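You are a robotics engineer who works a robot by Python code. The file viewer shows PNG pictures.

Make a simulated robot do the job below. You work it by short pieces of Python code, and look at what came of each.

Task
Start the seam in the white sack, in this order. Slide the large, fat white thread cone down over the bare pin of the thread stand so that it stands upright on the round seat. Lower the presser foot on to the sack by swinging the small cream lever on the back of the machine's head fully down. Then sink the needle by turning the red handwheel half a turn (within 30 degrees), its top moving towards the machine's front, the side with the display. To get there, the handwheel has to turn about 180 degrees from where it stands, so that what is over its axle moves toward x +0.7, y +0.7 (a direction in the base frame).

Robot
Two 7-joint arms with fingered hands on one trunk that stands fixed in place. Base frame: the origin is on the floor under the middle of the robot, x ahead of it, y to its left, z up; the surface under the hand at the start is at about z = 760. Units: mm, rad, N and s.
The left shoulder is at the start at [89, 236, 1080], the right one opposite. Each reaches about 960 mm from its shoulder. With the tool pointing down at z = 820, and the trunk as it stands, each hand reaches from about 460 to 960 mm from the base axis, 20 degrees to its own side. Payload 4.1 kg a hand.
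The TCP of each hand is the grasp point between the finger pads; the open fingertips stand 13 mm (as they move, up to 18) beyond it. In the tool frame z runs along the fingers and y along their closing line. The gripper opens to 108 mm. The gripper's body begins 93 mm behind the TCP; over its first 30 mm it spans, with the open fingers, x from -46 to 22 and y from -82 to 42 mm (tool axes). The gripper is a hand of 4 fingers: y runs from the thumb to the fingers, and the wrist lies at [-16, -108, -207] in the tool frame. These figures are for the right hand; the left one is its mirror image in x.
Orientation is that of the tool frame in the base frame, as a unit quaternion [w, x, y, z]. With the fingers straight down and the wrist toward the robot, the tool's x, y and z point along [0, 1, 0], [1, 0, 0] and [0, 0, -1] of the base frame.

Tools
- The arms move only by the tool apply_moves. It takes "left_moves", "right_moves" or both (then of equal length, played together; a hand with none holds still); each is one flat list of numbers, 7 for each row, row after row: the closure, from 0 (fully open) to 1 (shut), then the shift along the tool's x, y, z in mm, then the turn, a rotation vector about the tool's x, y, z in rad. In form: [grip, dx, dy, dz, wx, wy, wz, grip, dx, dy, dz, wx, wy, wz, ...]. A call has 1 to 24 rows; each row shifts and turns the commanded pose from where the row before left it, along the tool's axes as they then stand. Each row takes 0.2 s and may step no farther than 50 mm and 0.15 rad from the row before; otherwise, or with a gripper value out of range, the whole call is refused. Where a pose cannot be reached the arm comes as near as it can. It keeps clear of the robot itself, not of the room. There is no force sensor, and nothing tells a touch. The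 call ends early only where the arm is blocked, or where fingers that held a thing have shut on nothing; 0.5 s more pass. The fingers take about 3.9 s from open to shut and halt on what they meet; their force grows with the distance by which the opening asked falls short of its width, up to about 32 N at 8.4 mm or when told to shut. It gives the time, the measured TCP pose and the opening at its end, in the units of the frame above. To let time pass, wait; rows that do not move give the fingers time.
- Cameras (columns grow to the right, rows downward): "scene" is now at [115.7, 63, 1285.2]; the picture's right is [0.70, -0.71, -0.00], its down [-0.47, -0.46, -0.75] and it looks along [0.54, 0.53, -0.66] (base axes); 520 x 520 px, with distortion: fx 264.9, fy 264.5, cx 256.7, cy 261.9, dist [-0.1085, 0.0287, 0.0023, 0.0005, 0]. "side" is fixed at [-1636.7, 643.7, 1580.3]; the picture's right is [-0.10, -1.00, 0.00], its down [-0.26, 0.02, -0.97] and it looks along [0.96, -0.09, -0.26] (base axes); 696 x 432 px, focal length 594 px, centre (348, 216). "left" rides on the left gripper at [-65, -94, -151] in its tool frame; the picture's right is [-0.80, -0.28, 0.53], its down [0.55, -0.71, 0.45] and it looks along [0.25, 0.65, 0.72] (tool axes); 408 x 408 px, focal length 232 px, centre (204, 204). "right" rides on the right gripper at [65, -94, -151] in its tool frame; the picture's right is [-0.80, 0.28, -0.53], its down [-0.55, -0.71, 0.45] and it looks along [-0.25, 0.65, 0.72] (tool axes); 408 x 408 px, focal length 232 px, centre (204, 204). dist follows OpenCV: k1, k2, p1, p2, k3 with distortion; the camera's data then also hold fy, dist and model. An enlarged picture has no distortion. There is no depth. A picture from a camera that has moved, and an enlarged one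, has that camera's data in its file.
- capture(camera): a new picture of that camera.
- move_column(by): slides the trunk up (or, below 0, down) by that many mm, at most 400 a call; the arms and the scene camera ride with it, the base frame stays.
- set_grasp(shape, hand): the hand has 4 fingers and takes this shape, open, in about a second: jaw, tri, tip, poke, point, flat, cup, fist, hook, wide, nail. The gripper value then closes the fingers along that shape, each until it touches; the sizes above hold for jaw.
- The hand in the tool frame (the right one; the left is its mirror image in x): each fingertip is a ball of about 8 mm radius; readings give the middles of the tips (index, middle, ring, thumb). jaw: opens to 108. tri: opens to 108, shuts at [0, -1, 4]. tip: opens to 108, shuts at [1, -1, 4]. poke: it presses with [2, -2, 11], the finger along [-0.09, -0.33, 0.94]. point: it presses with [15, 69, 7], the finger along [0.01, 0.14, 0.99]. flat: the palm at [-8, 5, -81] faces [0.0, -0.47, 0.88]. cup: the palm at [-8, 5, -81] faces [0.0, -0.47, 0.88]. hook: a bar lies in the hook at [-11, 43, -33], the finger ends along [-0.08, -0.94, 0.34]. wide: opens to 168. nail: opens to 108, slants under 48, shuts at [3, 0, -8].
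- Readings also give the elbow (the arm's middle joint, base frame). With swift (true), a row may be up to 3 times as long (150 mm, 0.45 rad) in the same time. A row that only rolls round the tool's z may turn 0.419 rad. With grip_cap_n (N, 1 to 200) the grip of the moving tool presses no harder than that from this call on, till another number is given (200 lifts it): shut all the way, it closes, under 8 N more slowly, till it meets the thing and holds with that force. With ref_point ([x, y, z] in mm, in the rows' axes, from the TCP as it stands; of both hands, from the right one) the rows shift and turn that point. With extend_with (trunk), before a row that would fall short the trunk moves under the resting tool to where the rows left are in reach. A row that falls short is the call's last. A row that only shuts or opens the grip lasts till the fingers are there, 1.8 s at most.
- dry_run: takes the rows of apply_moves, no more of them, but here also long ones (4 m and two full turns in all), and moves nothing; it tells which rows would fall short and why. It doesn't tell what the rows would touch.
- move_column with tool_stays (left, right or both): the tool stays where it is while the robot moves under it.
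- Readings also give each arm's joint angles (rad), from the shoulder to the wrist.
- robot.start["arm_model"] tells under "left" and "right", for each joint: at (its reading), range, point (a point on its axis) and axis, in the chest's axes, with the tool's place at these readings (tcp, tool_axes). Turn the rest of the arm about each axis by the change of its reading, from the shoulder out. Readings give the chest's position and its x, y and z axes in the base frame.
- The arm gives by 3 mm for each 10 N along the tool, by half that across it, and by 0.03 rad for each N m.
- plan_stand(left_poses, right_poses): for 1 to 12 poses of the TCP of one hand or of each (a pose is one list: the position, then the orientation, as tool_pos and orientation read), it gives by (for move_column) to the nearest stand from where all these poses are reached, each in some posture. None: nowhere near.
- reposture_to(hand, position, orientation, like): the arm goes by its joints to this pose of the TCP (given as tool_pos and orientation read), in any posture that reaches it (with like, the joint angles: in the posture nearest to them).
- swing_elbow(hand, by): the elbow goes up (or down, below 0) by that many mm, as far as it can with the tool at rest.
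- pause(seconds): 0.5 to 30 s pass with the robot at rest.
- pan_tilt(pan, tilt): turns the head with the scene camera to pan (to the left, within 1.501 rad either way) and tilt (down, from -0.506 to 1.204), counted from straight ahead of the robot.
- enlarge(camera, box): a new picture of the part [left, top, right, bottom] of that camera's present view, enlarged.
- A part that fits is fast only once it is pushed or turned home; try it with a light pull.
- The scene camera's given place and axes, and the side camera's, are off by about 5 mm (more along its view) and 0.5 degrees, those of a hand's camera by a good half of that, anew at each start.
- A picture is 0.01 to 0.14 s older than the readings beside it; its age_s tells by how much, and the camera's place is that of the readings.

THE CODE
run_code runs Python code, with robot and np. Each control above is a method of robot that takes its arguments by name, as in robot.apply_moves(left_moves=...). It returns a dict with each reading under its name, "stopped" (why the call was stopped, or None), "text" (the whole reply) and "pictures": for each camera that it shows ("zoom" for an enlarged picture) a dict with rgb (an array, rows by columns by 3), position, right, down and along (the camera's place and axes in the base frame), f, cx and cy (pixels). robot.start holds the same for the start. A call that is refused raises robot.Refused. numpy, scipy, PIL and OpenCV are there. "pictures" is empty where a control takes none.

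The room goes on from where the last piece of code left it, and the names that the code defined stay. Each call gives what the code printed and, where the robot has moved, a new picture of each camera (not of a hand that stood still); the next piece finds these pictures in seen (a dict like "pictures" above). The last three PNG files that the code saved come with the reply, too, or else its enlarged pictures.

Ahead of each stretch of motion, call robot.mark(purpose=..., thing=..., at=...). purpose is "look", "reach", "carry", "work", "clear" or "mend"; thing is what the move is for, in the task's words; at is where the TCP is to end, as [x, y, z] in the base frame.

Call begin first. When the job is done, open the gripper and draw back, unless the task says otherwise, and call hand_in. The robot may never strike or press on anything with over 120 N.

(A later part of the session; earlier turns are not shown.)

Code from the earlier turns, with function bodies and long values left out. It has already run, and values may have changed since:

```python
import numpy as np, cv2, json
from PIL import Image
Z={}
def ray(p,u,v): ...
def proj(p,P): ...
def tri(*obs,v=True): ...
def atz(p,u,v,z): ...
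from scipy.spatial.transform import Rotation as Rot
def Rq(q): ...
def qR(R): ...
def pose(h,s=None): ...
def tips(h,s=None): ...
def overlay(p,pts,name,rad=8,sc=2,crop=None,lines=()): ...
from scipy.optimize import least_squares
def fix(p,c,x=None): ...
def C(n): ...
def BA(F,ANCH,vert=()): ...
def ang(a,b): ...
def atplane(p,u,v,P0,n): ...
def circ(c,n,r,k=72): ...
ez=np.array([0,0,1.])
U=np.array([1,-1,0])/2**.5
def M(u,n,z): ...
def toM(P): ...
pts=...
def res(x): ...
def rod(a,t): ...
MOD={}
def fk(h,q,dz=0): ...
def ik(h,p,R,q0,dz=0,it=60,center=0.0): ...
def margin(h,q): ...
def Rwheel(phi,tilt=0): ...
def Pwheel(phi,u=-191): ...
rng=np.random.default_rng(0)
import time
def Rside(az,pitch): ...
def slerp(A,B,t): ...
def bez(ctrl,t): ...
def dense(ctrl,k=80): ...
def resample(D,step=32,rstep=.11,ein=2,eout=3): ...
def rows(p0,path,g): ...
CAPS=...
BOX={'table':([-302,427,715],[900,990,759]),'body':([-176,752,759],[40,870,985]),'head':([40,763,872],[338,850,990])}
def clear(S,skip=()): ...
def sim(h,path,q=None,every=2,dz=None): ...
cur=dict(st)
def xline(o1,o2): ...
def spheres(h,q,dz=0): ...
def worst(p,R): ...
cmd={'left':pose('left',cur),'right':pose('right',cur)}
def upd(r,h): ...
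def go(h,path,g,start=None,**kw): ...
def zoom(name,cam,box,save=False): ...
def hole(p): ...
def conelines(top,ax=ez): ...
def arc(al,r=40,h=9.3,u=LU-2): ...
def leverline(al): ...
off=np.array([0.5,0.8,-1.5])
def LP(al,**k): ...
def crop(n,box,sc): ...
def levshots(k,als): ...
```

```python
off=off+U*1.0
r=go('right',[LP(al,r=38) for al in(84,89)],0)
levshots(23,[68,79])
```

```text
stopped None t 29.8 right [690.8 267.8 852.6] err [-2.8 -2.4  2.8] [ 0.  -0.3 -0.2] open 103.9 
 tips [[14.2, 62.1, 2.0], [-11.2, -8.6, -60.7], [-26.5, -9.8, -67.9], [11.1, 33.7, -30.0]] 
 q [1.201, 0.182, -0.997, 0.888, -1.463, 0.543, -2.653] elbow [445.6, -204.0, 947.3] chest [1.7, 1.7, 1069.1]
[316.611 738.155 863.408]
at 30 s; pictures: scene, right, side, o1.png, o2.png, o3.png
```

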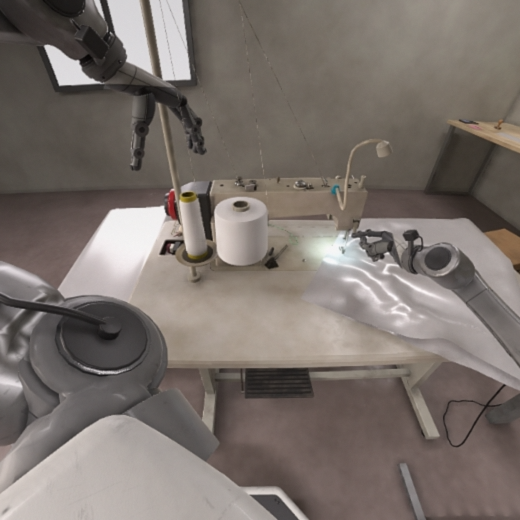

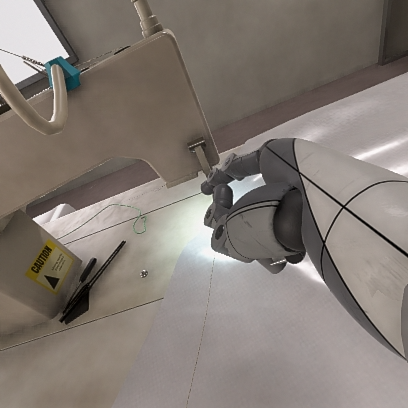

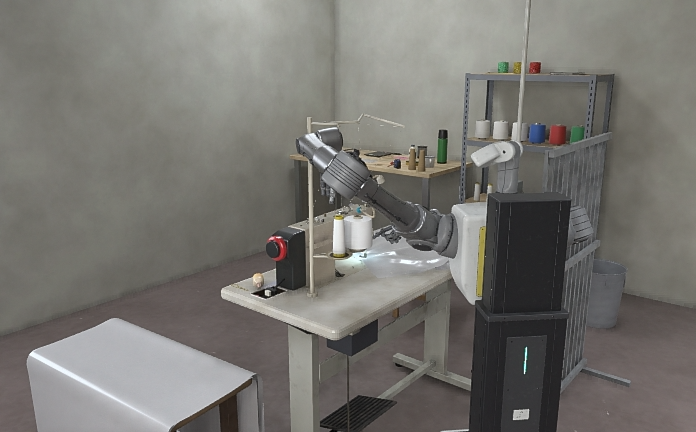

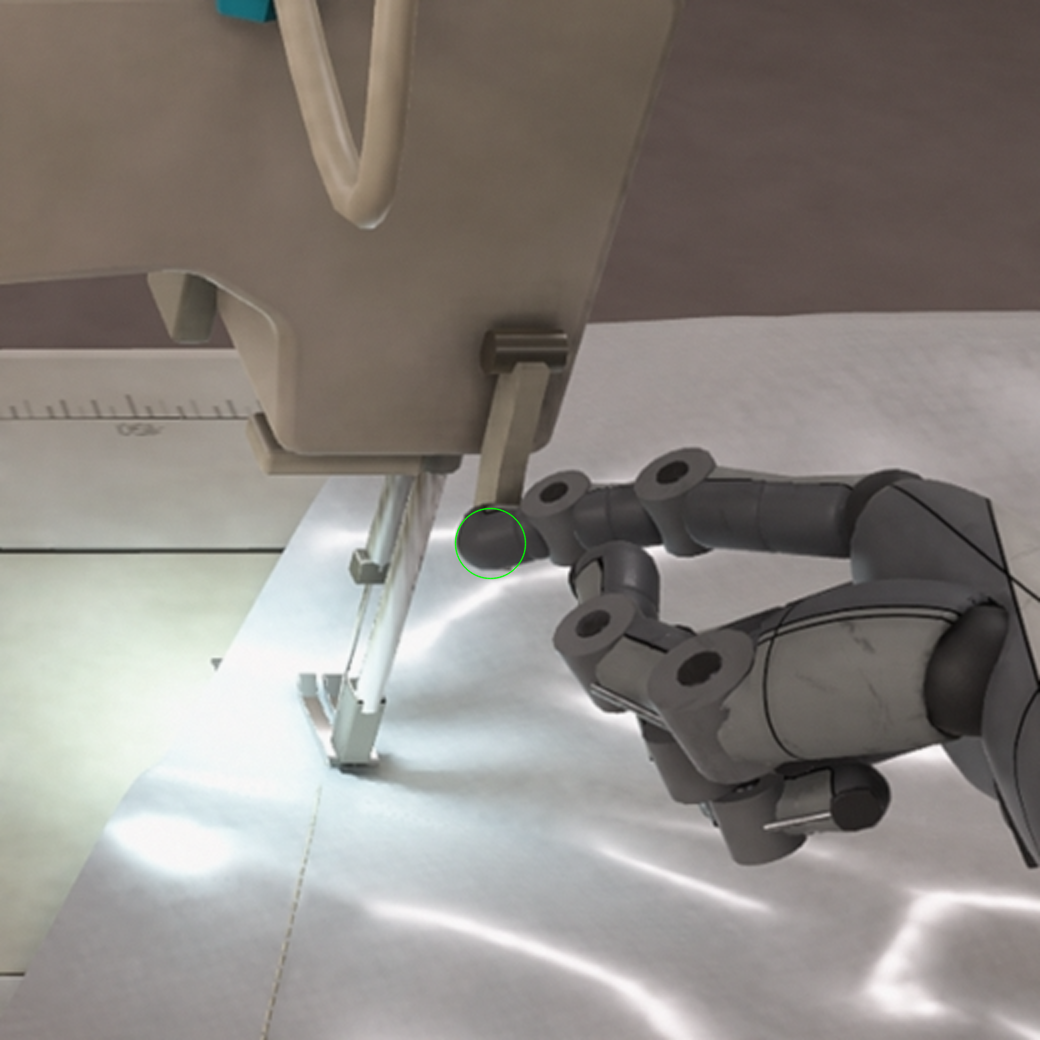

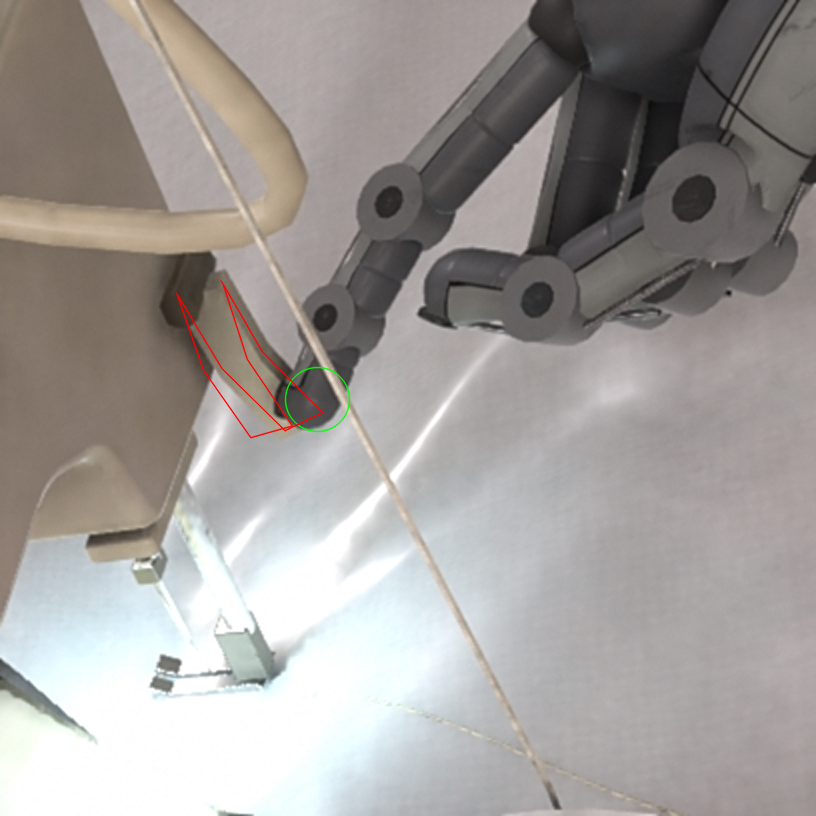

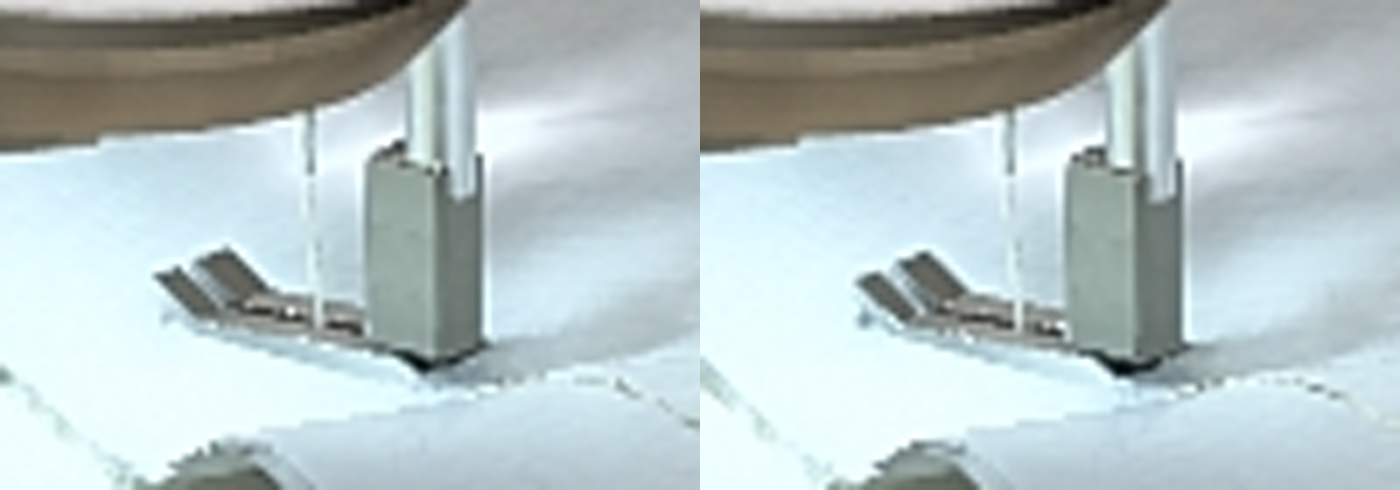

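```python
pts0=pts
def resw(x):
    n,z,u0,u1,u2,r0,r1=x;r=[]
    for i,(uu,rr) in enumerate(((u0,r0),(u1,r1),(u2,r1))):
        cc=circ(M(uu,n,z),U,rr,2000)
        for nm,a,b in pts0[i]:
            p=C(nm);d=(M(uu,n,z)-p['position'])@p['along']
            r.append(np.linalg.norm(proj(p,cc)-[a,b],axis=1).min()*d/p['f'])
    return r
s=least_squares(resw,[803,928,-211,-195,-179,32,44],diff_step=1e-3);print(s.x)
WN,WZ=s.x[:2]
CAPS['wheel']=(M(-180,WN,WZ),M(-179,WN,WZ),40);CAPS['oil']=(M(-235,860,780),M(-250,940,780),21)
m=MOD['left'];cands=[];t0=time.time()
for phi0 in(-185,-175,-165,-155,-145):
    sols=[]
    for k in range(150):
        q0=rng.uniform(m['lo'],m['hi']);q0[5]=-1.7;q0[3]=.8;q0[1]=rng.uniform(.6,1.8);q0[0]=rng.uniform(-.3,1.6)
        q,e=ik('left',Pwheel(phi0),Rwheel(phi0),q0,it=30)
        if e<1e-3 and all(np.linalg.norm(q-x)>.35 for x in sols): sols.append(q)
    for q0 in sols:
        q=q0;mg=margin('left',q);reach=0
        for d in range(5,215,5):
            q2,e=ik('left',Pwheel(phi0+d),Rwheel(phi0+d),q,it=25)
            if e>2e-3 or abs(q2-q).max()>.6:break
            q=q2;reach=d
            if d<=180: mg=min(mg,margin('left',q));qe=q
        if reach>=170:
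            cands.append((phi0,reach,mg,q0,qe));print(phi0,reach,round(mg,2),q0.round(2),fk('left',q0)[2][3].round(),'->',qe.round(2),clear(spheres('left',q0)[:-20],skip=('wheel',)))
print(time.time()-t0)
```

```text
[ 803.51   928.126 -210.966 -194.93  -179.85    31.576   44.397]
-185 210 0.0 [ 0.12  1.03  0.81  0.65  2.78 -1.87 -1.43] [127. 578. 895.] -> [-0.89  1.74  0.53  1.19  2.86 -1.21  1.46] ('table', 56)
-185 210 0.02 [ 0.31  0.85  1.36  0.8   2.22 -1.98 -1.16] [178. 543. 857.] -> [-0.44  1.37  0.69  1.34  2.21 -1.42  1.86] ('table', 33)
-185 185 0.0 [ 0.17  1.28 -0.2   0.42 -2.64 -1.98 -1.71] [141. 603. 962.] -> [-1.15  2.26 -0.21  0.95 -2.32 -1.46  0.9 ] ('table', 56)
-185 210 0.0 [ 0.2   0.93  1.08  0.73  2.51 -1.9  -1.3 ] [145. 561. 871.] -> [-0.88  1.74  0.53  1.19  2.86 -1.21  1.46] ('table', 50)
-175 175 0.0 [ 0.01  1.31 -0.12  0.6  -2.59 -1.81 -1.64] [103. 608. 964.] -> [-1.15  2.19 -0.03  0.92 -2.52 -1.45  1.06] ('table', 61)
-175 175 0.06 [ 0.16  1.41 -0.72  0.54 -2.16 -1.93 -1.72] [127. 612. 992.] -> [-1.03  2.06  0.12  0.99 -2.81 -1.36  1.18] ('table', 61)
-175 210 0.0 [ 0.44  0.74  1.63  0.99  1.94 -2.01 -0.86] [219. 512. 839.] -> [ 0.07  1.07  0.93  1.31  1.69 -2.    2.17] ('table', 13)
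-175 210 0.14 [ 0.3   0.77  1.41  0.96  2.17 -1.87 -0.96] [178. 523. 831.] -> [-0.22  1.29  0.7   1.27  2.07 -1.67  2.05] ('table', 11)
-175 210 0.0 [ 0.11  0.88  1.07  0.88  2.54 -1.72 -1.15] [122. 550. 848.] -> [-0.58  1.76  0.24  1.1   2.86 -1.36  1.6 ] ('table', 25)
-175 175 0.01 [ 0.28  1.44 -1.06  0.53 -1.93 -2.   -1.75] [ 141.  612. 1003.] -> [-1.04  2.07  0.11  0.98 -2.79 -1.36  1.17] ('table', 61)
-165 205 0.0 [-0.02  0.89  0.93  0.98  2.7  -1.53 -1.08] [ 82. 554. 848.] -> [-0.28  1.71  0.05  1.03  2.75 -1.53  1.79] ('table', 22)
-165 205 0.32 [ 0.2   0.73  1.31  1.08  2.24 -1.68 -0.82] [149. 516. 812.] -> [-0.26  1.48  0.45  1.11  2.36 -1.64  2.02] ('table', -5)
-165 205 0.0 [ 0.38  0.68  1.56  1.12  1.98 -1.85 -0.71] [204. 499. 816.] -> [ 0.05  1.16  0.82  1.19  1.83 -2.01  2.26] ('table', -8)
-165 205 0.01 [ 0.08  0.8   1.13  1.04  2.46 -1.59 -0.94] [112. 534. 824.] -> [-0.28  1.7   0.06  1.03  2.75 -1.53  1.79] ('table', 2)
-155 195 0.01 [ 0.29  0.64  1.46  1.23  2.02 -1.68 -0.56] [179. 490. 796.] -> [ 0.04  1.27  0.66  1.05  2.01 -1.99  2.31] ('table', -25)
-155 195 0.0 [ 0.45  0.63  1.66  1.25  1.81 -1.86 -0.49] [229. 480. 811.] -> [ 0.05  1.26  0.67  1.06  1.99 -2.01  2.32] ('table', -15)
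-155 195 0.0 [-0.02  0.79  1.05  1.15  2.52 -1.41 -0.82] [ 80. 532. 819.] -> [-0.05  1.64 -0.04  0.93  2.66 -1.71  1.97] ('table', -5)
-155 195 0.0 [-0.13  0.91  0.85  1.08  2.8  -1.36 -0.98] [ 49. 557. 852.] -> [-0.05  1.64 -0.04  0.93  2.66 -1.71  1.97] ('table', 33)
-155 195 0.23 [ 0.14  0.7   1.27  1.2   2.24 -1.54 -0.66] [129. 507. 798.] -> [-0.1   1.51  0.28  0.98  2.42 -1.77  2.11] ('table', -20)
-145 185 0.0 [-0.11  0.8   0.99  1.24  2.56 -1.25 -0.69] [ 49. 533. 821.] -> [ 0.14  1.57 -0.1   0.81  2.59 -1.88  2.14] ('table', 1)
-145 185 0.0 [ 0.55  0.6   1.77  1.36  1.61 -1.92 -0.29] [262. 467. 820.] -> [ 0.09  1.39  0.39  0.88  2.22 -2.01  2.33] ('table', -9)
-145 185 0.01 [ 0.26  0.61  1.44  1.34  1.96 -1.59 -0.37] [170. 480. 784.] -> [ 0.09  1.4   0.37  0.88  2.24 -2.    2.32] ('table', -36)
-145 185 0.1 [ 0.04  0.69  1.19  1.3   2.26 -1.37 -0.52] [ 97. 506. 792.] -> [ 0.1   1.52  0.07  0.83  2.48 -1.91  2.2 ] ('table', -29)
5.768404722213745
at 30 s; pictures: none, as the robot has not moved
```

```python
l0=pose('left',cur);cmd['left']=l0
def Wp(phi,u=-191,ty=0,tx=0):
    R=Rwheel(phi)@rod([0,1,0],np.radians(ty))@rod([1,0,0],np.radians(tx))
    return M(u+4,WN,WZ)-R@np.array([8.,0,4]),R
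def approach(phi0,**k):
    pre=Wp(phi0,-245,**k)
    return dense([l0,(np.array([190,500,1130.]),slerp(l0[1],pre[1],.1)),(np.array([170,850,1080.]),slerp(l0[1],pre[1],.7)),(pre[0]-U*70+ez*10,pre[1]),pre])
for phi0,ty in((-180,0),(-190,0),(-200,15),(-200,-15),(-215,25),(-215,-25)):
    D=approach(phi0,ty=ty)
    P_=[D[i] for i in(10,20,30,40,50,60,70,79)]+[Wp(phi0+d,ty=ty) for d in(0,20,40,60,80,100,110,120,130,140,150,160,170,180)]
    print(phi0,ty,robot.dry_run(left_moves=rows(l0,P_,0))['text'][:600]);print()
q=sim('left',resample(approach(-165)),every=2)
q=sim('left',[Wp(f) for f in range(-165,-40,5)],q,every=3)
```

```text
-180 0 left hand would fall short: row 2, 3, 4, 5, 6, 7, 8, 9, 10, 11, 12, 13, 14, 15, 16, 17, 18, 19, 20, 21, 22 (row 2: joint 2, 7 at its end (1 is at the shoulder); short by 70.0 mm and 0.262 rad; another posture of the arm reaches the last pose; with extend_with the robot looks for a place from which the rows are in reach)
left fingertips at the last pose, as now bent (base frame): [[446.0, 713.0, 868.0], [433.0, 699.0, 867.0], [417.0, 689.0, 866.0], [434.0, 703.0, 990.0]]

-190 0 left hand would fall short: row 2, 3, 4, 5, 6, 7, 8, 9, 10, 11, 12, 13, 14, 15, 16, 17, 18, 19, 20, 21, 22 (row 2: joint 2, 7 at its end (1 is at the shoulder); short by 69.0 mm and 0.262 rad; another posture of the arm reaches the last pose; with extend_with the robot looks for a place from which the rows are in reach)
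left fingertips at the last pose, as now bent (base frame): [[454.0, 720.0, 871.0], [441.0, 707.0, 867.0], [425.0, 697.0, 864.0], [426.0, 695.0, 989.0]]

-200 15 left hand would fall short: row 2, 3, 4, 5, 6, 7, 8, 9, 10, 11, 12, 13, 14, 15, 16, 17, 18, 19, 22 (row 2: joint 2, 7 at its end (1 is at the shoulder); short by 75.0 mm and 0.279 rad; another posture of the arm reaches the last pose; with extend_with the robot looks for a place from which the rows are in reach)
left fingertips at the last pose, as now bent (base frame): [[463.0, 723.0, 877.0], [448.0, 715.0, 870.0], [431.0, 710.0, 865.0], [419.0, 688.0, 987.0]]

-200 -15 left hand would fall short: row 2, 3, 4, 5, 6, 7, 8, 9, 10, 11, 12, 13, 14, 15, 16, 17, 18, 19, 20, 21, 22 (row 2: joint 2, 7 at its end (1 is at the shoulder); short by 64.0 mm and 0.244 rad; another posture of the arm reaches the last pose; with extend_with the robot looks for a place from which the rows are in reach)
left fingertips at the last pose, as now bent (base frame): [[457.0, 729.0, 877.0], [449.0, 714.0, 870.0], [437.0, 701.0, 863.0], [419.0, 687.0, 986.0]]

-215 25 left hand would fall short: row 2, 3, 4, 5, 6, 7, 8, 9, 10, 11, 12, 13, 14, 15, 16, 17, 18, 19, 20 (row 2: joint 2, 7 at its end (1 is at the shoulder); short by 75.0 mm and 0.314 rad; another posture of the arm reaches the last pose; with extend_with the robot looks for a place from which the rows are in reach)
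left fingertips at the last pose, as now bent (base frame): [[474.0, 729.0, 888.0], [458.0, 725.0, 877.0], [442.0, 725.0, 869.0], [410.0, 678.0, 980.0]]

-215 -25 left hand would fall short: row 2, 3, 4, 5, 6, 7, 8, 9, 10, 11, 12, 13, 14, 15, 16, 17, 18, 19, 20, 21, 22 (row 2: joint 2, 7 at its end (1 is at the shoulder); short by 61.0 mm and 0.262 rad; another posture of the arm reaches the last pose; with extend_with the robot looks for a place from which the rows are in reach)
left fingertips at the last pose, as now bent (base frame): [[463.0, 739.0, 887.0], [460.0, 724.0, 877.0], [452.0, 711.0, 866.0], [409.0, 677.0, 978.0]]

0 [ 334.  503. 1133.] [ 1.11  2.56 -1.04  1.98 -0.81  1.02  2.93] e0.000 elb [-104.  500. 1282.] ('pole', 22)
2 [ 286.  523. 1129.] [ 1.78  2.57 -1.35  1.97 -1.04  1.32  2.99] e0.000 elb [-127.  543. 1150.] ('pole', 24)
4 [ 249.  572. 1116.] [ 2.28  2.57 -1.52  1.81 -1.17  1.6   2.99] e0.141 elb [ -82.  572. 1060.] ('pole', 35)
6 [ 233.  626. 1098.] [ 2.28  2.57 -1.52  1.66 -1.11  1.6   2.99] e0.358 elb [ -82.  572. 1060.] ('pole', 45)
8 [ 232.  675. 1077.] [ 2.28  2.57 -1.51  1.53 -1.11  1.6   2.99] e0.568 elb [ -82.  572. 1060.] ('pole', 75)
10 [ 242.  717. 1052.] [ 2.28  2.57 -1.52  1.41 -1.11  1.6   2.99] e0.780 elb [ -82.  572. 1060.] ('pole', 115)
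12 [ 265.  750. 1021.] [ 2.28  2.57 -1.77  1.06 -0.82  1.6   2.25] e0.665 elb [ -77.  573. 1054.] ('pole', 184)
14 [303. 768. 984.] [ 2.28  2.57 -1.77  0.97 -0.53  1.62  2.2 ] e0.859 elb [ -77.  573. 1054.] ('pole', 204)
16 [353. 760. 947.] [ 2.28  2.57 -1.77  1.06 -0.52  1.54  2.24] e1.111 elb [ -77.  573. 1054.] ('pole', 181)
18 [384. 741. 932.] [ 2.28  2.57 -1.77  1.16 -0.53  1.46  2.29] e1.214 elb [ -77.  573. 1054.] ('pole', 152)
19 [389. 736. 930.] [ 2.28  2.57 -1.77  1.18 -0.54  1.44  2.3 ] e1.225 elb [ -77.  573. 1054.] ('pole', 145)
0 [428. 698. 930.] [ 2.28  2.57 -1.77  1.37 -0.6   1.28  2.42] e1.266 elb [ -77.  573. 1054.] ('pole', 86)
3 [428. 698. 932.] [ 2.28  2.57 -1.77  1.41 -0.73  1.18  2.77] e1.213 elb [ -77.  573. 1054.] ('pole', 100)
6 [429. 699. 934.] [ 2.28  2.57 -1.77  1.39 -0.82  1.18  3.  ] e1.150 elb [ -77.  573. 1054.] ('pole', 122)
9 [430. 700. 935.] [ 2.28  2.57 -1.77  1.28 -0.82  1.28  3.  ] e1.114 elb [ -77.  573. 1054.] ('pole', 155)
12 [432. 702. 936.] [ 2.28  2.57 -1.77  1.16 -0.84  1.39  3.  ] e1.116 elb [ -77.  573. 1054.] ('pole', 188)
15 [433. 703. 936.] [ 2.28  2.57 -1.77  1.11 -0.88  1.39  3.  ] e1.162 elb [ -77.  573. 1054.] ('pole', 215)
18 [435. 705. 936.] [ 2.68  2.57 -1.77  0.49 -1.31  1.83  3.  ] e1.013 elb [ -13.  587. 1010.] ('table', 206)
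21 [436. 706. 935.] [ 2.68  2.57 -1.77  0.39 -1.41  1.88  3.  ] e1.067 elb [ -13.  587. 1010.] ('table', 206)
24 [437. 707. 934.] [ 2.68  2.57 -1.77  0.33 -1.52  1.93  3.  ] e1.145 elb [ -13.  587. 1010.] ('table', 193)
at 30 s; pictures: scene, side
```

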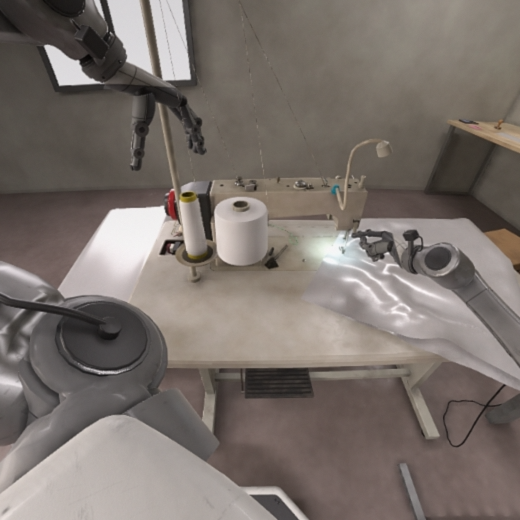

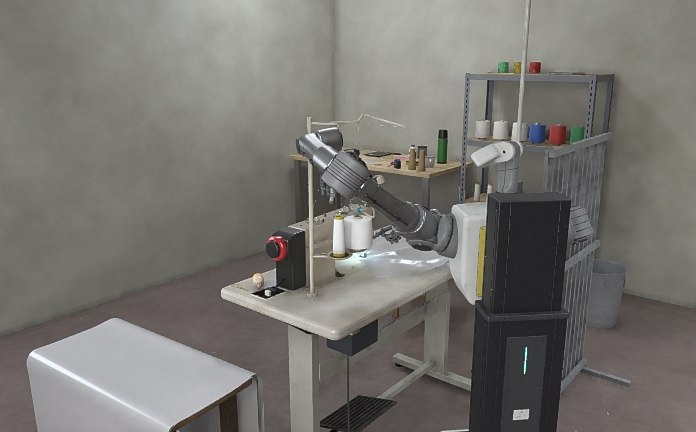

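```python
def clearv(S,skip=()):
    o=[]
    for k,(a,b,r) in CAPS.items():
        if k in skip: continue
        t=np.clip((S[:,:3]-a)@(b-a)/((b-a)@(b-a)),0,1);o.append((np.linalg.norm(S[:,:3]-a-t[:,None]*(b-a),axis=1)-r-S[:,3]).min())
    X=toM(S[:,:3])
    for k,(a,b) in BOX.items():
        if k not in skip:o.append((np.linalg.norm(np.maximum(0,np.maximum(np.array(a)-X,X-np.array(b))),axis=1)-S[:,3]).min())
    return np.array(o)
SK=('neck','neck2','lamp','arm3b','fence','sack','head','pin','seat')
qs=np.clip(np.array(cur['left_joint angles']),m['lo'],m['hi'])
from math import comb
ts=np.linspace(0,1,16);Bz=np.array([[comb(4,i)*t**i*(1-t)**(4-i) for i in range(5)] for t in ts])
def plan(goal,qg,init):
    def res(x):
        Q=Bz@np.r_[[qs],x.reshape(4,7)];r=[];prev=None
        for i,q in enumerate(Q):
            p,R,P,A=fk('left',q)
            if i:
                want=min(60,22+i*8) if i<13 else 40
                r+=list(np.maximum(0,want-clearv(spheres('left',q),SK))/15)
                mg=min(.2,.04*i);r+=list(np.maximum(0,np.maximum(q-m['hi']+mg,m['lo']+mg-q))*6)
                J=np.r_[np.cross(A,p-P).T/300,A.T];dq=q-Q[i-1]
                r+=list((dq-np.linalg.pinv(J)@J@dq)*4)+list(dq*.7)+list((p-prev[0])/130)+list(Rot.from_matrix(R@prev[1].T).as_rotvec()*1.5)
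            prev=(p,R)
        r+=list((p-goal[0])/3)+list(Rot.from_matrix(R@goal[1].T).as_rotvec()*50)
        return np.array(r)
    s=least_squares(res,np.r_[init.ravel(),qg],max_nfev=25);return np.r_[[qs],s.x.reshape(4,7)],s.cost
t0=time.time()
goal=Wp(-160,-250)
qg,e=ik('left',*goal,[0.1,1.6,-1.0,0.9,1.1,1.8,1.2]);print(qg,e)
init=np.array([qs+(qg-qs)*t for t in(.25,.5,.75)])+np.array([[0,.3,0,-.2,0,.3,0],[0,.3,0,-.3,0,.3,0],[0,.1,0,-.1,0,0,0]])
CP,cost=plan(goal,qg,init);print(cost,time.time()-t0)
for q in Bz@CP:
    p,R,P,A=fk('left',q);print(p.round(),R[:,2].round(2),R[:,1].round(2),q.round(2),P[3].round(),clear(spheres('left',q)))
```

```text
[-0.001  1.498 -0.999  0.965  1.204  1.891  1.214] 3.7408470240464303e-06
1.5898216193854928 7.954866647720337
[ 341.  501. 1133.] [-0.  0. -1.] [ 1.  0. -0.] [ 1.04  2.56 -1.    1.97 -0.79  1.    2.92] [ -97.  496. 1292.] ('pole', 19)
[ 282.  528. 1139.] [-0.19 -0.01 -0.98] [ 0.97 -0.14 -0.19] [ 1.07  2.57 -1.05  1.84 -0.72  1.3   2.68] [-101.  497. 1287.] ('pole', 28)
[ 256.  564. 1150.] [-0.27 -0.07 -0.96] [ 0.94 -0.26 -0.24] [ 1.09  2.51 -1.11  1.66 -0.67  1.51  2.5 ] [ -88.  514. 1278.] ('pole', 37)
[ 254.  606. 1155.] [-0.28 -0.15 -0.95] [ 0.92 -0.34 -0.22] [ 1.11  2.42 -1.18  1.45 -0.62  1.65  2.36] [ -61.  537. 1265.] ('pole', 52)
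[ 271.  647. 1151.] [-0.26 -0.24 -0.93] [ 0.91 -0.37 -0.16] [ 1.11  2.3  -1.24  1.23 -0.56  1.74  2.26] [ -23.  561. 1251.] ('pole', 53)
[ 298.  683. 1140.] [-0.22 -0.32 -0.92] [ 0.92 -0.37 -0.09] [ 1.09  2.17 -1.29  1.01 -0.49  1.79  2.19] [  19.  581. 1234.] ('pole', 63)
[ 331.  711. 1124.] [-0.16 -0.39 -0.91] [ 0.94 -0.35 -0.02] [ 1.04  2.05 -1.32  0.82 -0.4   1.81  2.13] [  61.  594. 1215.] ('pole', 86)
[ 363.  731. 1104.] [-0.09 -0.44 -0.89] [ 0.94 -0.33  0.07] [ 0.97  1.93 -1.33  0.66 -0.27  1.81  2.07] [  98.  603. 1193.] ('body', 105)
[ 390.  745. 1083.] [-0.   -0.48 -0.88] [ 0.94 -0.3   0.16] [ 0.86  1.84 -1.32  0.54 -0.12  1.81  2.01] [ 124.  609. 1167.] ('body', 87)
[ 409.  753. 1063.] [ 0.1  -0.53 -0.84] [ 0.92 -0.28  0.28] [ 0.74  1.76 -1.29  0.47  0.05  1.8   1.95] [ 139.  612. 1140.] ('body', 73)
[ 419.  758. 1044.] [ 0.21 -0.58 -0.79] [ 0.87 -0.25  0.42] [ 0.59  1.7  -1.23  0.44  0.24  1.79  1.87] [ 143.  616. 1114.] ('body', 64)
[ 420.  762. 1029.] [ 0.32 -0.64 -0.7 ] [ 0.8  -0.21  0.56] [ 0.44  1.66 -1.16  0.47  0.44  1.79  1.78] [ 136.  618. 1091.] ('body', 60)
[ 414.  763. 1014.] [ 0.44 -0.69 -0.57] [ 0.69 -0.14  0.71] [ 0.28  1.63 -1.07  0.54  0.64  1.79  1.67] [ 123.  621. 1071.] ('wheel', 60)
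[404. 763. 997.] [ 0.55 -0.73 -0.41] [ 0.56 -0.04  0.83] [ 0.12  1.59 -0.97  0.65  0.83  1.8   1.54] [ 107.  622. 1052.] ('wheel', 49)
[394. 757. 971.] [ 0.64 -0.74 -0.21] [0.4  0.09 0.91] [-0.01  1.54 -0.87  0.79  0.98  1.81  1.4 ] [  89.  622. 1030.] ('wheel', 40)
[386. 740. 931.] [ 0.71 -0.71 -0.  ] [0.24 0.24 0.94] [-0.1   1.45 -0.77  0.95  1.09  1.83  1.25] [ 72. 618. 999.] ('wheel', 41)
at 30 s; pictures: none, as the robot has not moved
```

```python
CAPS.pop('wheel')
_clearv=clearv
def wheeld(S):
    X=toM(S[:,:3]);rr=np.hypot(X[:,1]-WN,X[:,2]-WZ)
    return min((np.hypot(np.maximum(0,rr-r),np.maximum(0,np.maximum(u-X[:,0],X[:,0]+176)))-S[:,3]).min() for u,r in((-213,32),(-198,44.5)))
def clearv(S,skip=()): return np.r_[_clearv(S,skip),wheeld(S)+12]
CPA=CP.copy();PL={}
for name,phi0,q0 in(('B2',-182,[0.12,1.03,0.81,0.65,2.7,-1.87,-1.43]),('B1',-170,[0.16,1.41,-0.72,0.54,-2.16,-1.93,-1.72])):
    goal=Wp(phi0,-240);qg,e=ik('left',*goal,q0);print(name,qg,e)
    print(' straight:',[(clear(spheres('left',qs+(qg-qs)*t)),fk('left',qs+(qg-qs)*t)[0].round().tolist()) for t in np.linspace(0,1,9)])
    init=np.array([qs+(qg-qs)*t for t in(.25,.5,.75)]);init[0]=CPA[1]
    CP,cost=plan(goal,qg,init);print(cost);PL[name]=CP
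    for q in Bz@CP:
        p,R,P,A=fk('left',q);print(p.round(),R[:,2].round(2),R[:,1].round(2),q.round(2),P[3].round(),clear(spheres('left',q)),round(wheeld(spheres('left',q))))
```

```text
B2 [ 0.184  1.052  1.188  0.482  2.425 -2.003 -1.296] 0.061348372308365304
 straight: [(('pole', 19), [341.0, 501.0, 1133.0]), (('arm2', -31), [476.0, 462.0, 1303.0]), (('pole', 9), [529.0, 496.0, 1488.0]), (('pole', 9), [525.0, 646.0, 1575.0]), (('pole', 57), [519.0, 826.0, 1487.0]), (('pole', 137), [527.0, 904.0, 1280.0]), (('body', 117), [520.0, 861.0, 1091.0]), (('body', 57), [475.0, 784.0, 985.0]), (('body', 61), [386.0, 740.0, 925.0])]
5.809875136915587
[ 341.  501. 1133.] [-0.  0. -1.] [ 1.  0. -0.] [ 1.04  2.56 -1.    1.97 -0.79  1.    2.92] [ -97.  496. 1292.] ('pole', 19) 211
[ 348.  625. 1191.] [-0.06 -0.06 -1.  ] [ 1.    0.01 -0.06] [ 0.95  2.39 -0.96  1.44 -0.71  1.32  2.67] [ -38.  534. 1285.] ('pole', 25) 205
[ 365.  695. 1221.] [-0.01 -0.11 -0.99] [ 1.    0.05 -0.01] [ 0.75  2.27 -0.83  1.07 -0.62  1.43  2.54] [  13.  551. 1284.] ('pole', 94) 232
[ 403.  737. 1235.] [ 0.1  -0.09 -0.99] [0.99 0.09 0.09] [ 0.48  2.2  -0.65  0.86 -0.51  1.38  2.46] [  53.  559. 1281.] ('pole', 99) 259
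[ 460.  760. 1238.] [ 0.23 -0.05 -0.97] [0.97 0.11 0.23] [ 0.18  2.16 -0.43  0.78 -0.36  1.22  2.39] [  85.  565. 1273.] ('pole', 94) 246
[ 525.  767. 1231.] [ 0.39 -0.02 -0.92] [0.92 0.09 0.38] [-0.11  2.13 -0.21  0.79 -0.18  1.    2.29] [ 108.  570. 1261.] ('pole', 90) 233
[ 585.  766. 1218.] [ 0.54 -0.01 -0.84] [0.84 0.09 0.54] [-0.37  2.09  0.01  0.88  0.04  0.75  2.13] [ 122.  576. 1245.] ('pole', 92) 226
[ 624.  770. 1200.] [ 0.66  0.01 -0.75] [0.74 0.14 0.66] [-0.58  2.05  0.21  1.01  0.3   0.48  1.89] [ 126.  583. 1227.] ('pole', 100) 214
[ 635.  786. 1175.] [ 0.71  0.08 -0.7 ] [0.67 0.23 0.71] [-0.72  2.    0.38  1.17  0.59  0.23  1.57] [ 117.  592. 1210.] ('pole', 106) 161
[ 621.  804. 1140.] [ 0.68  0.15 -0.72] [0.66 0.31 0.69] [-0.78  1.92  0.53  1.32  0.91 -0.02  1.17] [  99.  601. 1193.] ('pole', 88) 137
[ 589.  811. 1102.] [ 0.59  0.16 -0.79] [0.72 0.33 0.61] [-0.75  1.82  0.65  1.43  1.24 -0.26  0.71] [  73.  609. 1171.] ('pole', 72) 143
[ 550.  801. 1076.] [ 0.52  0.1  -0.85] [0.81 0.25 0.53] [-0.66  1.7   0.75  1.48  1.58 -0.5   0.21] [  47.  617. 1137.] ('body', 68) 104
[ 513.  785. 1067.] [ 0.54 -0.02 -0.84] [0.84 0.06 0.53] [-0.49  1.55  0.84  1.45  1.89 -0.77 -0.29] [  31.  622. 1088.] ('body', 64) 83
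[ 475.  777. 1066.] [ 0.65 -0.2  -0.73] [ 0.72 -0.15  0.68] [-0.28  1.39  0.92  1.29  2.15 -1.08 -0.75] [  39.  620. 1024.] ('body', 76) 78
[ 432.  776. 1034.] [ 0.78 -0.44 -0.45] [ 0.4  -0.21  0.89] [-0.04  1.21  1.03  0.98  2.35 -1.48 -1.1 ] [ 77. 608. 959.] ('body', 84) 59
[393. 731. 928.] [ 0.71 -0.7  -0.  ] [-0.02 -0.02  1.  ] [ 0.2   1.04  1.17  0.5   2.44 -2.01 -1.27] [139. 582. 907.] ('body', 51) 28
B1 [ 0.144  1.374 -0.702  0.365 -2.123 -1.989 -1.522] 3.8344032419518536e-06
 straight: [(('pole', 19), [341.0, 501.0, 1133.0]), (('pole', -32), [449.0, 623.0, 1169.0]), (('pole', 9), [528.0, 730.0, 1225.0]), (('pole', 41), [567.0, 801.0, 1279.0]), (('pole', 98), [571.0, 827.0, 1302.0]), (('body', 99), [552.0, 817.0, 1272.0]), (('body', 90), [519.0, 788.0, 1188.0]), (('body', 24), [469.0, 759.0, 1064.0]), (('body', 51), [393.0, 732.0, 930.0])]
5.9473073588305745
[ 341.  501. 1133.] [-0.  0. -1.] [ 1.  0. -0.] [ 1.04  2.56 -1.    1.97 -0.79  1.    2.92] [ -97.  496. 1292.] ('pole', 19) 211
[ 273.  565. 1158.] [-0.23  0.23 -0.94] [ 0.93 -0.23 -0.29] [ 1.    2.56 -0.94  1.77 -0.83  1.38  2.5 ] [ -91.  494. 1301.] ('pole', 27) 210
[ 252.  632. 1175.] [-0.31  0.46 -0.83] [ 0.81 -0.34 -0.48] [ 0.92  2.52 -0.88  1.61 -0.96  1.52  2.17] [ -70.  499. 1310.] ('pole', 37) 205
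[ 269.  712. 1181.] [-0.29  0.68 -0.67] [ 0.69 -0.34 -0.64] [ 0.81  2.46 -0.83  1.49 -1.14  1.48  1.89] [ -40.  511. 1314.] ('pole', 52) 190
[ 310.  801. 1186.] [-0.18  0.88 -0.43] [ 0.58 -0.25 -0.77] [ 0.7   2.37 -0.78  1.38 -1.35  1.3   1.66] [  -5.  528. 1309.] ('pole', 53) 189
[ 368.  883. 1194.] [ 0.01  0.99 -0.12] [ 0.47 -0.11 -0.88] [ 0.58  2.27 -0.74  1.28 -1.57  1.02  1.44] [  31.  549. 1293.] ('pole', 66) 203
[ 434.  940. 1199.] [0.26 0.94 0.19] [ 0.38  0.08 -0.92] [ 0.47  2.15 -0.69  1.17 -1.77  0.7   1.22] [  62.  570. 1265.] ('pole', 100) 198
[ 494.  964. 1194.] [0.52 0.73 0.44] [ 0.33  0.3  -0.9 ] [ 0.38  2.03 -0.63  1.06 -1.96  0.35  1.  ] [  86.  589. 1228.] ('pole', 139) 193
[ 534.  961. 1175.] [0.71 0.42 0.57] [ 0.35  0.5  -0.79] [ 0.29  1.91 -0.58  0.94 -2.1  -0.    0.76] [ 102.  604. 1186.] ('body', 154) 151
[ 548.  941. 1145.] [0.79 0.08 0.61] [ 0.41  0.68 -0.61] [ 0.22  1.79 -0.52  0.82 -2.22 -0.34  0.49] [ 112.  615. 1143.] ('body', 143) 129
[ 538.  916. 1110.] [ 0.8  -0.22  0.56] [ 0.48  0.8  -0.36] [ 0.17  1.67 -0.46  0.69 -2.3  -0.65  0.2 ] [ 117.  620. 1100.] ('body', 146) 130
[ 512.  889. 1073.] [ 0.77 -0.44  0.47] [ 0.52  0.85 -0.06] [ 0.14  1.57 -0.4   0.57 -2.35 -0.92 -0.12] [ 119.  621. 1061.] ('body', 118) 138
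[ 480.  862. 1035.] [ 0.75 -0.57  0.34] [0.5  0.82 0.28] [ 0.11  1.48 -0.33  0.47 -2.39 -1.17 -0.46] [ 119.  619. 1028.] ('body', 75) 87
[ 450.  831. 1000.] [ 0.75 -0.63  0.2 ] [0.41 0.68 0.6 ] [ 0.09  1.41 -0.27  0.4  -2.42 -1.41 -0.81] [ 118.  615. 1001.] ('body', 69) 44
[423. 790. 965.] [ 0.75 -0.65  0.09] [0.28 0.44 0.85] [ 0.06  1.35 -0.21  0.38 -2.46 -1.64 -1.15] [115. 611. 980.] ('body', 65) 28
[393. 732. 930.] [ 0.71 -0.71 -0.  ] [0.12 0.12 0.98] [ 0.03  1.31 -0.16  0.43 -2.54 -1.89 -1.48] [107. 608. 966.] ('body', 51) 28
at 30 s; pictures: none, as the robot has not moved
```

```python
def bzq(CP,t):
    n=len(CP)-1;return np.array([comb(n,i)*t**i*(1-t)**(n-i) for i in range(n+1)])@CP
for name,phi0 in(('B2',-180),('B2',-170),('B1',-180),('B1',-170)):
    D=[fk('left',bzq(PL[name],t))[:2] for t in np.linspace(0,1,57)]
    P_=D[4::4]+[Wp(phi0+d) for d in(0,25,50,75,100,125,150,165,180,190)]
    print(name,phi0,len(P_),robot.dry_run(left_moves=rows(l0,P_,0))['text'].split('\n')[0])
    q=qs
    for a in D: q,e=ik('left',*a,q)
    print(' end of approach',q.round(2),e)
    q=sim('left',[Wp(phi0+d) for d in range(0,190,5)],q,every=4)
```

```text
B2 -180 24 left hand would fall short: row 21, 22, 23, 24 (row 21: joint 1, 7 at its end (1 is at the shoulder); short by 2.0 mm and 0.454 rad; another posture of the arm reaches the last pose; with extend_with the robot looks for a place from which the rows are in reach)
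 end of approach [ 0.13  1.18 -0.4   0.45  0.59  2.    1.27] 0.0004300206759088772
0 [427. 698. 928.] [ 0.    1.19 -0.26  0.77  0.52  1.79  1.17] e0.000 elb [100. 592. 919.] ('body', 3)
4 [428. 698. 931.] [-0.24  1.24 -0.15  1.07  0.63  1.5   1.33] e0.000 elb [ 40. 600. 939.] ('body', 2)
8 [429. 699. 933.] [-0.45  1.3  -0.06  1.3   0.77  1.24  1.49] e0.000 elb [ -2. 605. 973.] ('body', 2)
12 [430. 700. 935.] [-0.65  1.38  0.04  1.48  0.9   1.03  1.66] e0.000 elb [ -27.  609. 1020.] ('body', 2)
16 [432. 702. 936.] [-0.87  1.47  0.17  1.6   1.    0.86  1.9 ] e0.000 elb [ -37.  611. 1070.] ('body', 2)
20 [434. 704. 936.] [-1.08  1.54  0.33  1.64  0.95  0.72  2.26] e0.000 elb [ -36.  609. 1112.] ('body', 2)
24 [436. 706. 935.] [-1.11  1.53  0.41  1.57  0.54  0.64  2.92] e0.000 elb [ -41.  608. 1115.] ('body', 2)
28 [437. 708. 933.] [-1.11  1.92 -0.05  1.44  1.02  1.    2.92] e0.169 elb [  81.  607. 1175.] ('body', -8)
32 [438. 709. 931.] [-0.96  2.33 -0.68  1.67  1.35  1.32  2.96] e0.211 elb [ 190.  554. 1246.] ('body', 0)
36 [439. 709. 928.] [-0.96  2.33 -0.71  1.8   1.34  1.32  2.96] e0.492 elb [ 189.  554. 1246.] ('body', -3)
37 [439. 709. 927.] [-0.96  2.33 -0.71  1.84  1.34  1.32  2.96] e0.562 elb [ 189.  554. 1246.] ('body', -3)
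B2 -170 24 left hand would fall short: row 20, 21, 22, 23, 24 (row 20: joint 1, 7 at its end (1 is at the shoulder); short by 1.0 mm and 0.192 rad; another posture of the arm reaches the last pose; with extend_with the robot looks for a place from which the rows are in reach)
 end of approach [ 0.13  1.18 -0.4   0.45  0.59  2.    1.27] 0.0004300206759088772
0 [428. 698. 930.] [-0.13  1.21 -0.21  0.93  0.58  1.64  1.25] e0.000 elb [ 68. 597. 928.] ('body', 2)
4 [428. 698. 932.] [-0.35  1.27 -0.11  1.2   0.7   1.37  1.41] e0.000 elb [ 18. 603. 956.] ('body', 2)
8 [429. 700. 934.] [-0.55  1.34 -0.02  1.4   0.84  1.13  1.57] e0.000 elb [-16. 608. 997.] ('body', 2)
12 [431. 701. 936.] [-0.76  1.43  0.1   1.55  0.97  0.94  1.76] e0.000 elb [ -33.  611. 1047.] ('body', 2)
16 [433. 703. 936.] [-0.98  1.51  0.25  1.63  1.    0.79  2.05] e0.000 elb [ -36.  610. 1095.] ('body', 2)
20 [435. 705. 936.] [-1.12  1.54  0.39  1.62  0.78  0.65  2.55] e0.000 elb [ -39.  608. 1117.] ('body', 2)
24 [437. 707. 934.] [-1.12  1.67  0.26  1.51  0.73  0.75  2.92] e0.100 elb [   2.  613. 1137.] ('body', -5)
28 [438. 708. 932.] [-0.8   2.3  -0.74  1.64  1.28  1.23  2.99] e0.063 elb [ 170.  556. 1257.] ('body', -1)
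32 [439. 709. 930.] [-0.8   2.3  -0.77  1.77  1.29  1.23  2.99] e0.342 elb [ 169.  556. 1258.] ('body', -4)
36 [439. 709. 927.] [-0.8   2.3  -0.8   1.89  1.29  1.23  2.99] e0.622 elb [ 168.  556. 1258.] ('body', -6)
37 [439. 709. 926.] [-0.8   2.3  -0.81  1.93  1.29  1.23  2.99] e0.692 elb [ 167.  557. 1258.] ('body', 5)
B1 -180 24 left hand would fall short: row 8, 9, 10, 11, 12, 13, 14, 15, 16, 17, 18, 19, 24 (row 8: joint 5 at its end (1 is at the shoulder); short by 22.0 mm and 0.227 rad; another posture of the arm reaches the last pose; with extend_with the robot looks for a place from which the rows are in reach)
 end of approach [ 0.1   1.36 -0.51  0.39 -2.27 -1.95 -1.52] 4.00019585182493e-05
0 [427. 698. 928.] [ 0.17  1.35 -0.55  0.47 -2.33 -1.96 -1.73] e0.000 elb [136. 608. 979.] ('body', 3)
4 [428. 698. 931.] [-0.03  1.47 -0.57  0.75 -2.15 -1.73 -1.62] e0.000 elb [  90.  619. 1013.] ('body', 2)
8 [429. 699. 933.] [-0.19  1.59 -0.61  0.96 -1.99 -1.55 -1.46] e0.000 elb [  68.  624. 1058.] ('body', 2)
12 [430. 700. 935.] [-0.3   1.73 -0.66  1.12 -1.86 -1.41 -1.27] e0.000 elb [  65.  622. 1108.] ('body', 2)
16 [432. 702. 936.] [-0.36  1.87 -0.73  1.23 -1.79 -1.3  -1.01] e0.000 elb [  77.  613. 1157.] ('body', 2)
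20 [434. 704. 936.] [-0.37  1.99 -0.79  1.29 -1.84 -1.17 -0.67] e0.000 elb [  91.  601. 1196.] ('body', 2)
24 [436. 706. 935.] [-0.38  2.07 -0.76  1.3  -2.03 -1.08 -0.24] e0.000 elb [ 103.  590. 1222.] ('body', 2)
28 [437. 708. 933.] [-0.45  2.11 -0.65  1.26 -2.29 -1.06  0.25] e0.000 elb [ 114.  584. 1233.] ('body', 2)
32 [438. 709. 931.] [-0.59  2.1  -0.42  1.16 -2.57 -1.15  0.74] e0.000 elb [ 122.  585. 1227.] ('body', 2)
36 [439. 709. 928.] [-1.04  2.06  0.14  0.99 -2.81 -1.36  1.18] e0.000 elb [ 132.  592. 1201.] ('body', 2)
37 [439. 709. 927.] [-1.04  2.07  0.13  0.98 -2.81 -1.4   1.26] e0.022 elb [ 136.  590. 1203.] ('body', 1)
B1 -170 24 left hand would fall short: row 8, 9, 10, 11, 12, 13, 14, 15, 16, 17, 18, 19, 23, 24 (row 8: joint 5 at its end (1 is at the shoulder); short by 22.0 mm and 0.227 rad; another posture of the arm reaches the last pose; with extend_with the robot looks for a place from which the rows are in reach)
 end of approach [ 0.1   1.36 -0.51  0.39 -2.27 -1.95 -1.52] 4.00019585182493e-05
0 [428. 698. 930.] [ 0.05  1.41 -0.54  0.62 -2.25 -1.83 -1.67] e0.000 elb [108. 614. 993.] ('body', 2)
4 [428. 698. 932.] [-0.13  1.52 -0.57  0.86 -2.08 -1.63 -1.54] e0.000 elb [  75.  622. 1033.] ('body', 2)
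8 [429. 700. 934.] [-0.26  1.66 -0.61  1.05 -1.93 -1.47 -1.37] e0.000 elb [  63.  623. 1082.] ('body', 2)
12 [431. 701. 936.] [-0.35  1.8  -0.68  1.18 -1.82 -1.35 -1.15] e0.000 elb [  69.  618. 1133.] ('body', 2)
16 [433. 703. 936.] [-0.38  1.93 -0.75  1.27 -1.8  -1.24 -0.85] e0.000 elb [  84.  607. 1178.] ('body', 2)
20 [435. 705. 936.] [-0.39  2.03 -0.77  1.3  -1.92 -1.12 -0.46] e0.000 elb [  98.  595. 1211.] ('body', 2)
24 [437. 707. 934.] [-0.42  2.09 -0.71  1.28 -2.14 -1.06  0.  ] e0.000 elb [ 109.  586. 1230.] ('body', 2)
28 [438. 708. 932.] [-0.52  2.11 -0.54  1.21 -2.42 -1.1   0.49] e0.000 elb [ 120.  583. 1233.] ('body', 2)
32 [439. 709. 930.] [-0.71  2.07 -0.23  1.09 -2.72 -1.23  0.98] e0.000 elb [ 123.  589. 1216.] ('body', 2)
36 [439. 709. 927.] [-1.05  2.09  0.11  0.97 -2.8  -1.44  1.32] e0.044 elb [ 142.  588. 1205.] ('body', 0)
37 [439. 709. 926.] [-1.05  2.1   0.1   0.97 -2.8  -1.48  1.4 ] e0.068 elb [ 144.  587. 1207.] ('body', -2)
at 30 s; pictures: scene, side
```

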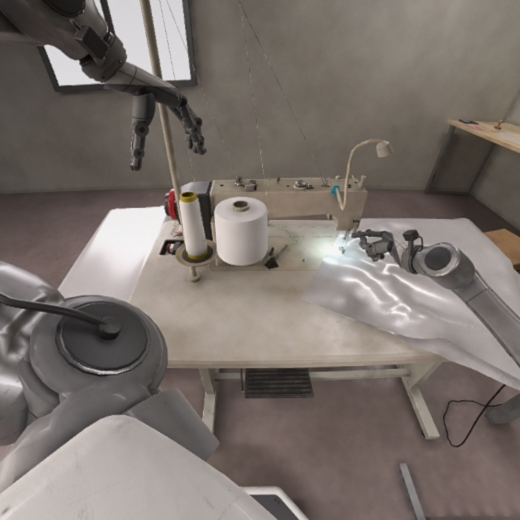

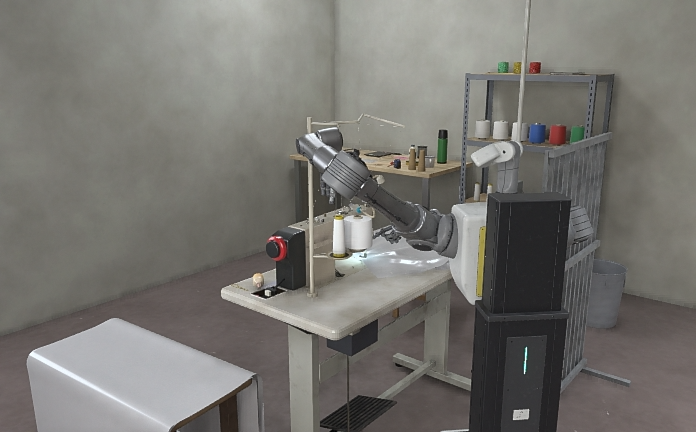

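```python
ts=np.r_[0,.015,.03,.05,.07,.095,.12,.15,.19,.24,np.linspace(.3,.9,11),.95,1];NB=6
Bz=np.array([[comb(NB,i)*t**i*(1-t)**(NB-i) for i in range(NB+1)] for t in ts])
def plan2(goal,init,wp=45,wn=6,nf=30):
    def res(x):
        Q=Bz@np.r_[[qs],x.reshape(NB,7)];r=[];prev=None
        for i,q in enumerate(Q):
            p,R,P,A=fk('left',q)
            if i:
                k=np.sqrt(1/15/(ts[i]-ts[i-1]))
                want=min(55,20+ts[i]*250) if ts[i]<.8 else 40
                r+=list(np.maximum(0,want-clearv(spheres('left',q),SK))/8)
                mg=min(.15,.6*ts[i]);r+=list(np.maximum(0,np.maximum(q-m['hi']+mg,m['lo']+mg-q))*10)
                J=np.r_[np.cross(A,p-P).T/300,A.T];dq=(q-Q[i-1])*k
                r+=list((dq-J.T@np.linalg.solve(J@J.T+1e-3*np.eye(6),J@dq))*wn)+list(dq*.6)+list((p-prev[0])/wp*k)+list(Rot.from_matrix(R@prev[1].T).as_rotvec()*1.5*k)
            prev=(p,R)
        r+=list((p-goal[0])/1)+list(Rot.from_matrix(R@goal[1].T).as_rotvec()*80)
        return np.array(r)
    s=least_squares(res,init[1:].ravel(),max_nfev=nf);return np.r_[[qs],s.x.reshape(NB,7)],s.cost
init=np.linalg.lstsq(Bz,np.array([bzq(PL['B1'],t) for t in ts]),rcond=None)[0]
t0=time.time();goal=Wp(-160,-245)
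CP1,cost=plan2(goal,init);print(cost,time.time()-t0)
def report(CP):
    for t in np.linspace(0,1,21):
        q=bzq(CP,t);p,R,P,A=fk('left',q);print(p.round(),R[:,2].round(2),R[:,1].round(2),q.round(2),P[3].round(),clear(spheres('left',q)),round(wheeld(spheres('left',q))))
    D=[fk('left',bzq(CP,t))[:2] for t in np.linspace(0,1,113)]
    print('len',sum(np.linalg.norm(a[0]-b[0]) for a,b in zip(D,D[1:])),'rot',sum(Rot.from_matrix(a[1].T@b[1]).magnitude() for a,b in zip(D,D[1:])))
    q=qs
    for a in D: q,e=ik('left',*a,q)
    print('sim end',q.round(2),e)
    print(robot.dry_run(left_moves=rows(l0,D[7::7]+[Wp(-180+d) for d in(0,30,60,90,120,145,165,180)],0))['text'].split('\n')[0])
    return D
D1=report(CP1)
```

```text
10.58099374752528 18.095908641815186
[ 341.  501. 1133.] [-0.  0. -1.] [ 1.  0. -0.] [ 1.04  2.56 -1.    1.97 -0.79  1.    2.92] [ -97.  496. 1292.] ('pole', 19) 211
[ 296.  531. 1136.] [-0.11  0.35 -0.93] [ 0.86 -0.43 -0.26] [ 1.09  2.52 -0.94  1.91 -0.87  1.3   2.4 ] [ -90.  508. 1283.] ('pole', 32) 215
[ 276.  560. 1130.] [-0.07  0.6  -0.8 ] [ 0.55 -0.65 -0.53] [ 1.1   2.48 -0.91  1.9  -0.99  1.48  1.97] [ -79.  518. 1279.] ('ycone', 45) 206
[ 274.  589. 1117.] [ 0.04  0.75 -0.66] [ 0.2  -0.65 -0.73] [ 1.08  2.45 -0.91  1.93 -1.13  1.55  1.62] [ -68.  525. 1278.] ('pole', 54) 185
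[ 283.  618. 1097.] [ 0.18  0.82 -0.54] [-0.08 -0.53 -0.84] [ 1.05  2.43 -0.93  1.98 -1.29  1.53  1.34] [ -60.  528. 1280.] ('pole', 59) 156
[ 298.  648. 1075.] [ 0.33  0.84 -0.43] [-0.28 -0.35 -0.89] [ 1.01  2.43 -0.98  2.03 -1.46  1.43  1.12] [ -54.  528. 1284.] ('pole', 57) 121
[ 318.  678. 1054.] [ 0.49  0.81 -0.33] [-0.4  -0.13 -0.91] [ 0.96  2.43 -1.05  2.07 -1.62  1.27  0.95] [ -51.  526. 1288.] ('pole', 56) 87
[ 340.  705. 1035.] [ 0.65  0.72 -0.24] [-0.43  0.08 -0.9 ] [ 0.91  2.44 -1.14  2.08 -1.79  1.05  0.82] [ -48.  525. 1292.] ('pole', 56) 60
[ 362.  728. 1021.] [ 0.8   0.58 -0.17] [-0.39  0.29 -0.87] [ 0.87  2.44 -1.24  2.06 -1.96  0.78  0.71] [ -45.  525. 1294.] ('pole', 66) 43
[ 383.  746. 1009.] [ 0.91  0.39 -0.1 ] [-0.29  0.46 -0.84] [ 0.84  2.42 -1.33  2.   -2.12  0.49  0.62] [ -39.  528. 1293.] ('body', 73) 45
[398. 759. 999.] [ 0.98  0.16 -0.07] [-0.15  0.6  -0.79] [ 0.81  2.39 -1.42  1.89 -2.26  0.18  0.53] [ -29.  536. 1288.] ('body', 61) 46
[406. 768. 989.] [ 0.99 -0.08 -0.06] [ 0.01  0.68 -0.73] [ 0.78  2.34 -1.49  1.74 -2.39 -0.14  0.44] [ -15.  548. 1278.] ('body', 54) 49
[406. 775. 979.] [ 0.94 -0.33 -0.08] [ 0.19  0.72 -0.66] [ 0.76  2.26 -1.55  1.56 -2.49 -0.45  0.34] [   6.  563. 1262.] ('body', 55) 46
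[403. 780. 970.] [ 0.83 -0.54 -0.12] [ 0.38  0.71 -0.59] [ 0.73  2.16 -1.57  1.34 -2.56 -0.76  0.22] [  32.  580. 1240.] ('body', 65) 46
[402. 783. 965.] [ 0.69 -0.71 -0.16] [ 0.56  0.66 -0.49] [ 0.7   2.04 -1.57  1.1  -2.59 -1.03  0.08] [  62.  596. 1211.] ('body', 78) 51
[403. 782. 961.] [ 0.54 -0.81 -0.2 ] [ 0.73  0.58 -0.35] [ 0.65  1.91 -1.53  0.87 -2.58 -1.28 -0.09] [  93.  608. 1175.] ('body', 75) 56
[405. 778. 957.] [ 0.43 -0.87 -0.24] [ 0.87  0.47 -0.14] [ 0.58  1.79 -1.47  0.64 -2.53 -1.49 -0.3 ] [ 119.  616. 1135.] ('body', 59) 57
[406. 770. 950.] [ 0.39 -0.88 -0.27] [0.92 0.36 0.14] [ 0.49  1.67 -1.37  0.47 -2.42 -1.66 -0.54] [ 136.  618. 1093.] ('body', 44) 44
[402. 761. 939.] [ 0.44 -0.86 -0.27] [0.84 0.27 0.47] [ 0.39  1.57 -1.25  0.36 -2.27 -1.78 -0.82] [ 140.  618. 1054.] ('body', 40) 33
[395. 751. 931.] [ 0.56 -0.8  -0.2 ] [0.6  0.23 0.77] [ 0.26  1.51 -1.11  0.37 -2.08 -1.87 -1.14] [ 130.  617. 1024.] ('body', 46) 29
[390. 736. 931.] [ 0.71 -0.71 -0.  ] [0.24 0.24 0.94] [ 0.11  1.47 -0.98  0.52 -1.87 -1.93 -1.49] [ 109.  617. 1008.] ('body', 56) 32
len 479.57308435879736 rot 6.675609321204483
sim end [ 0.16  1.48 -1.12  0.52 -1.78 -1.95 -1.5 ] 9.011505474347777e-06
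every row is in reach
at 30 s; pictures: scene, side
```

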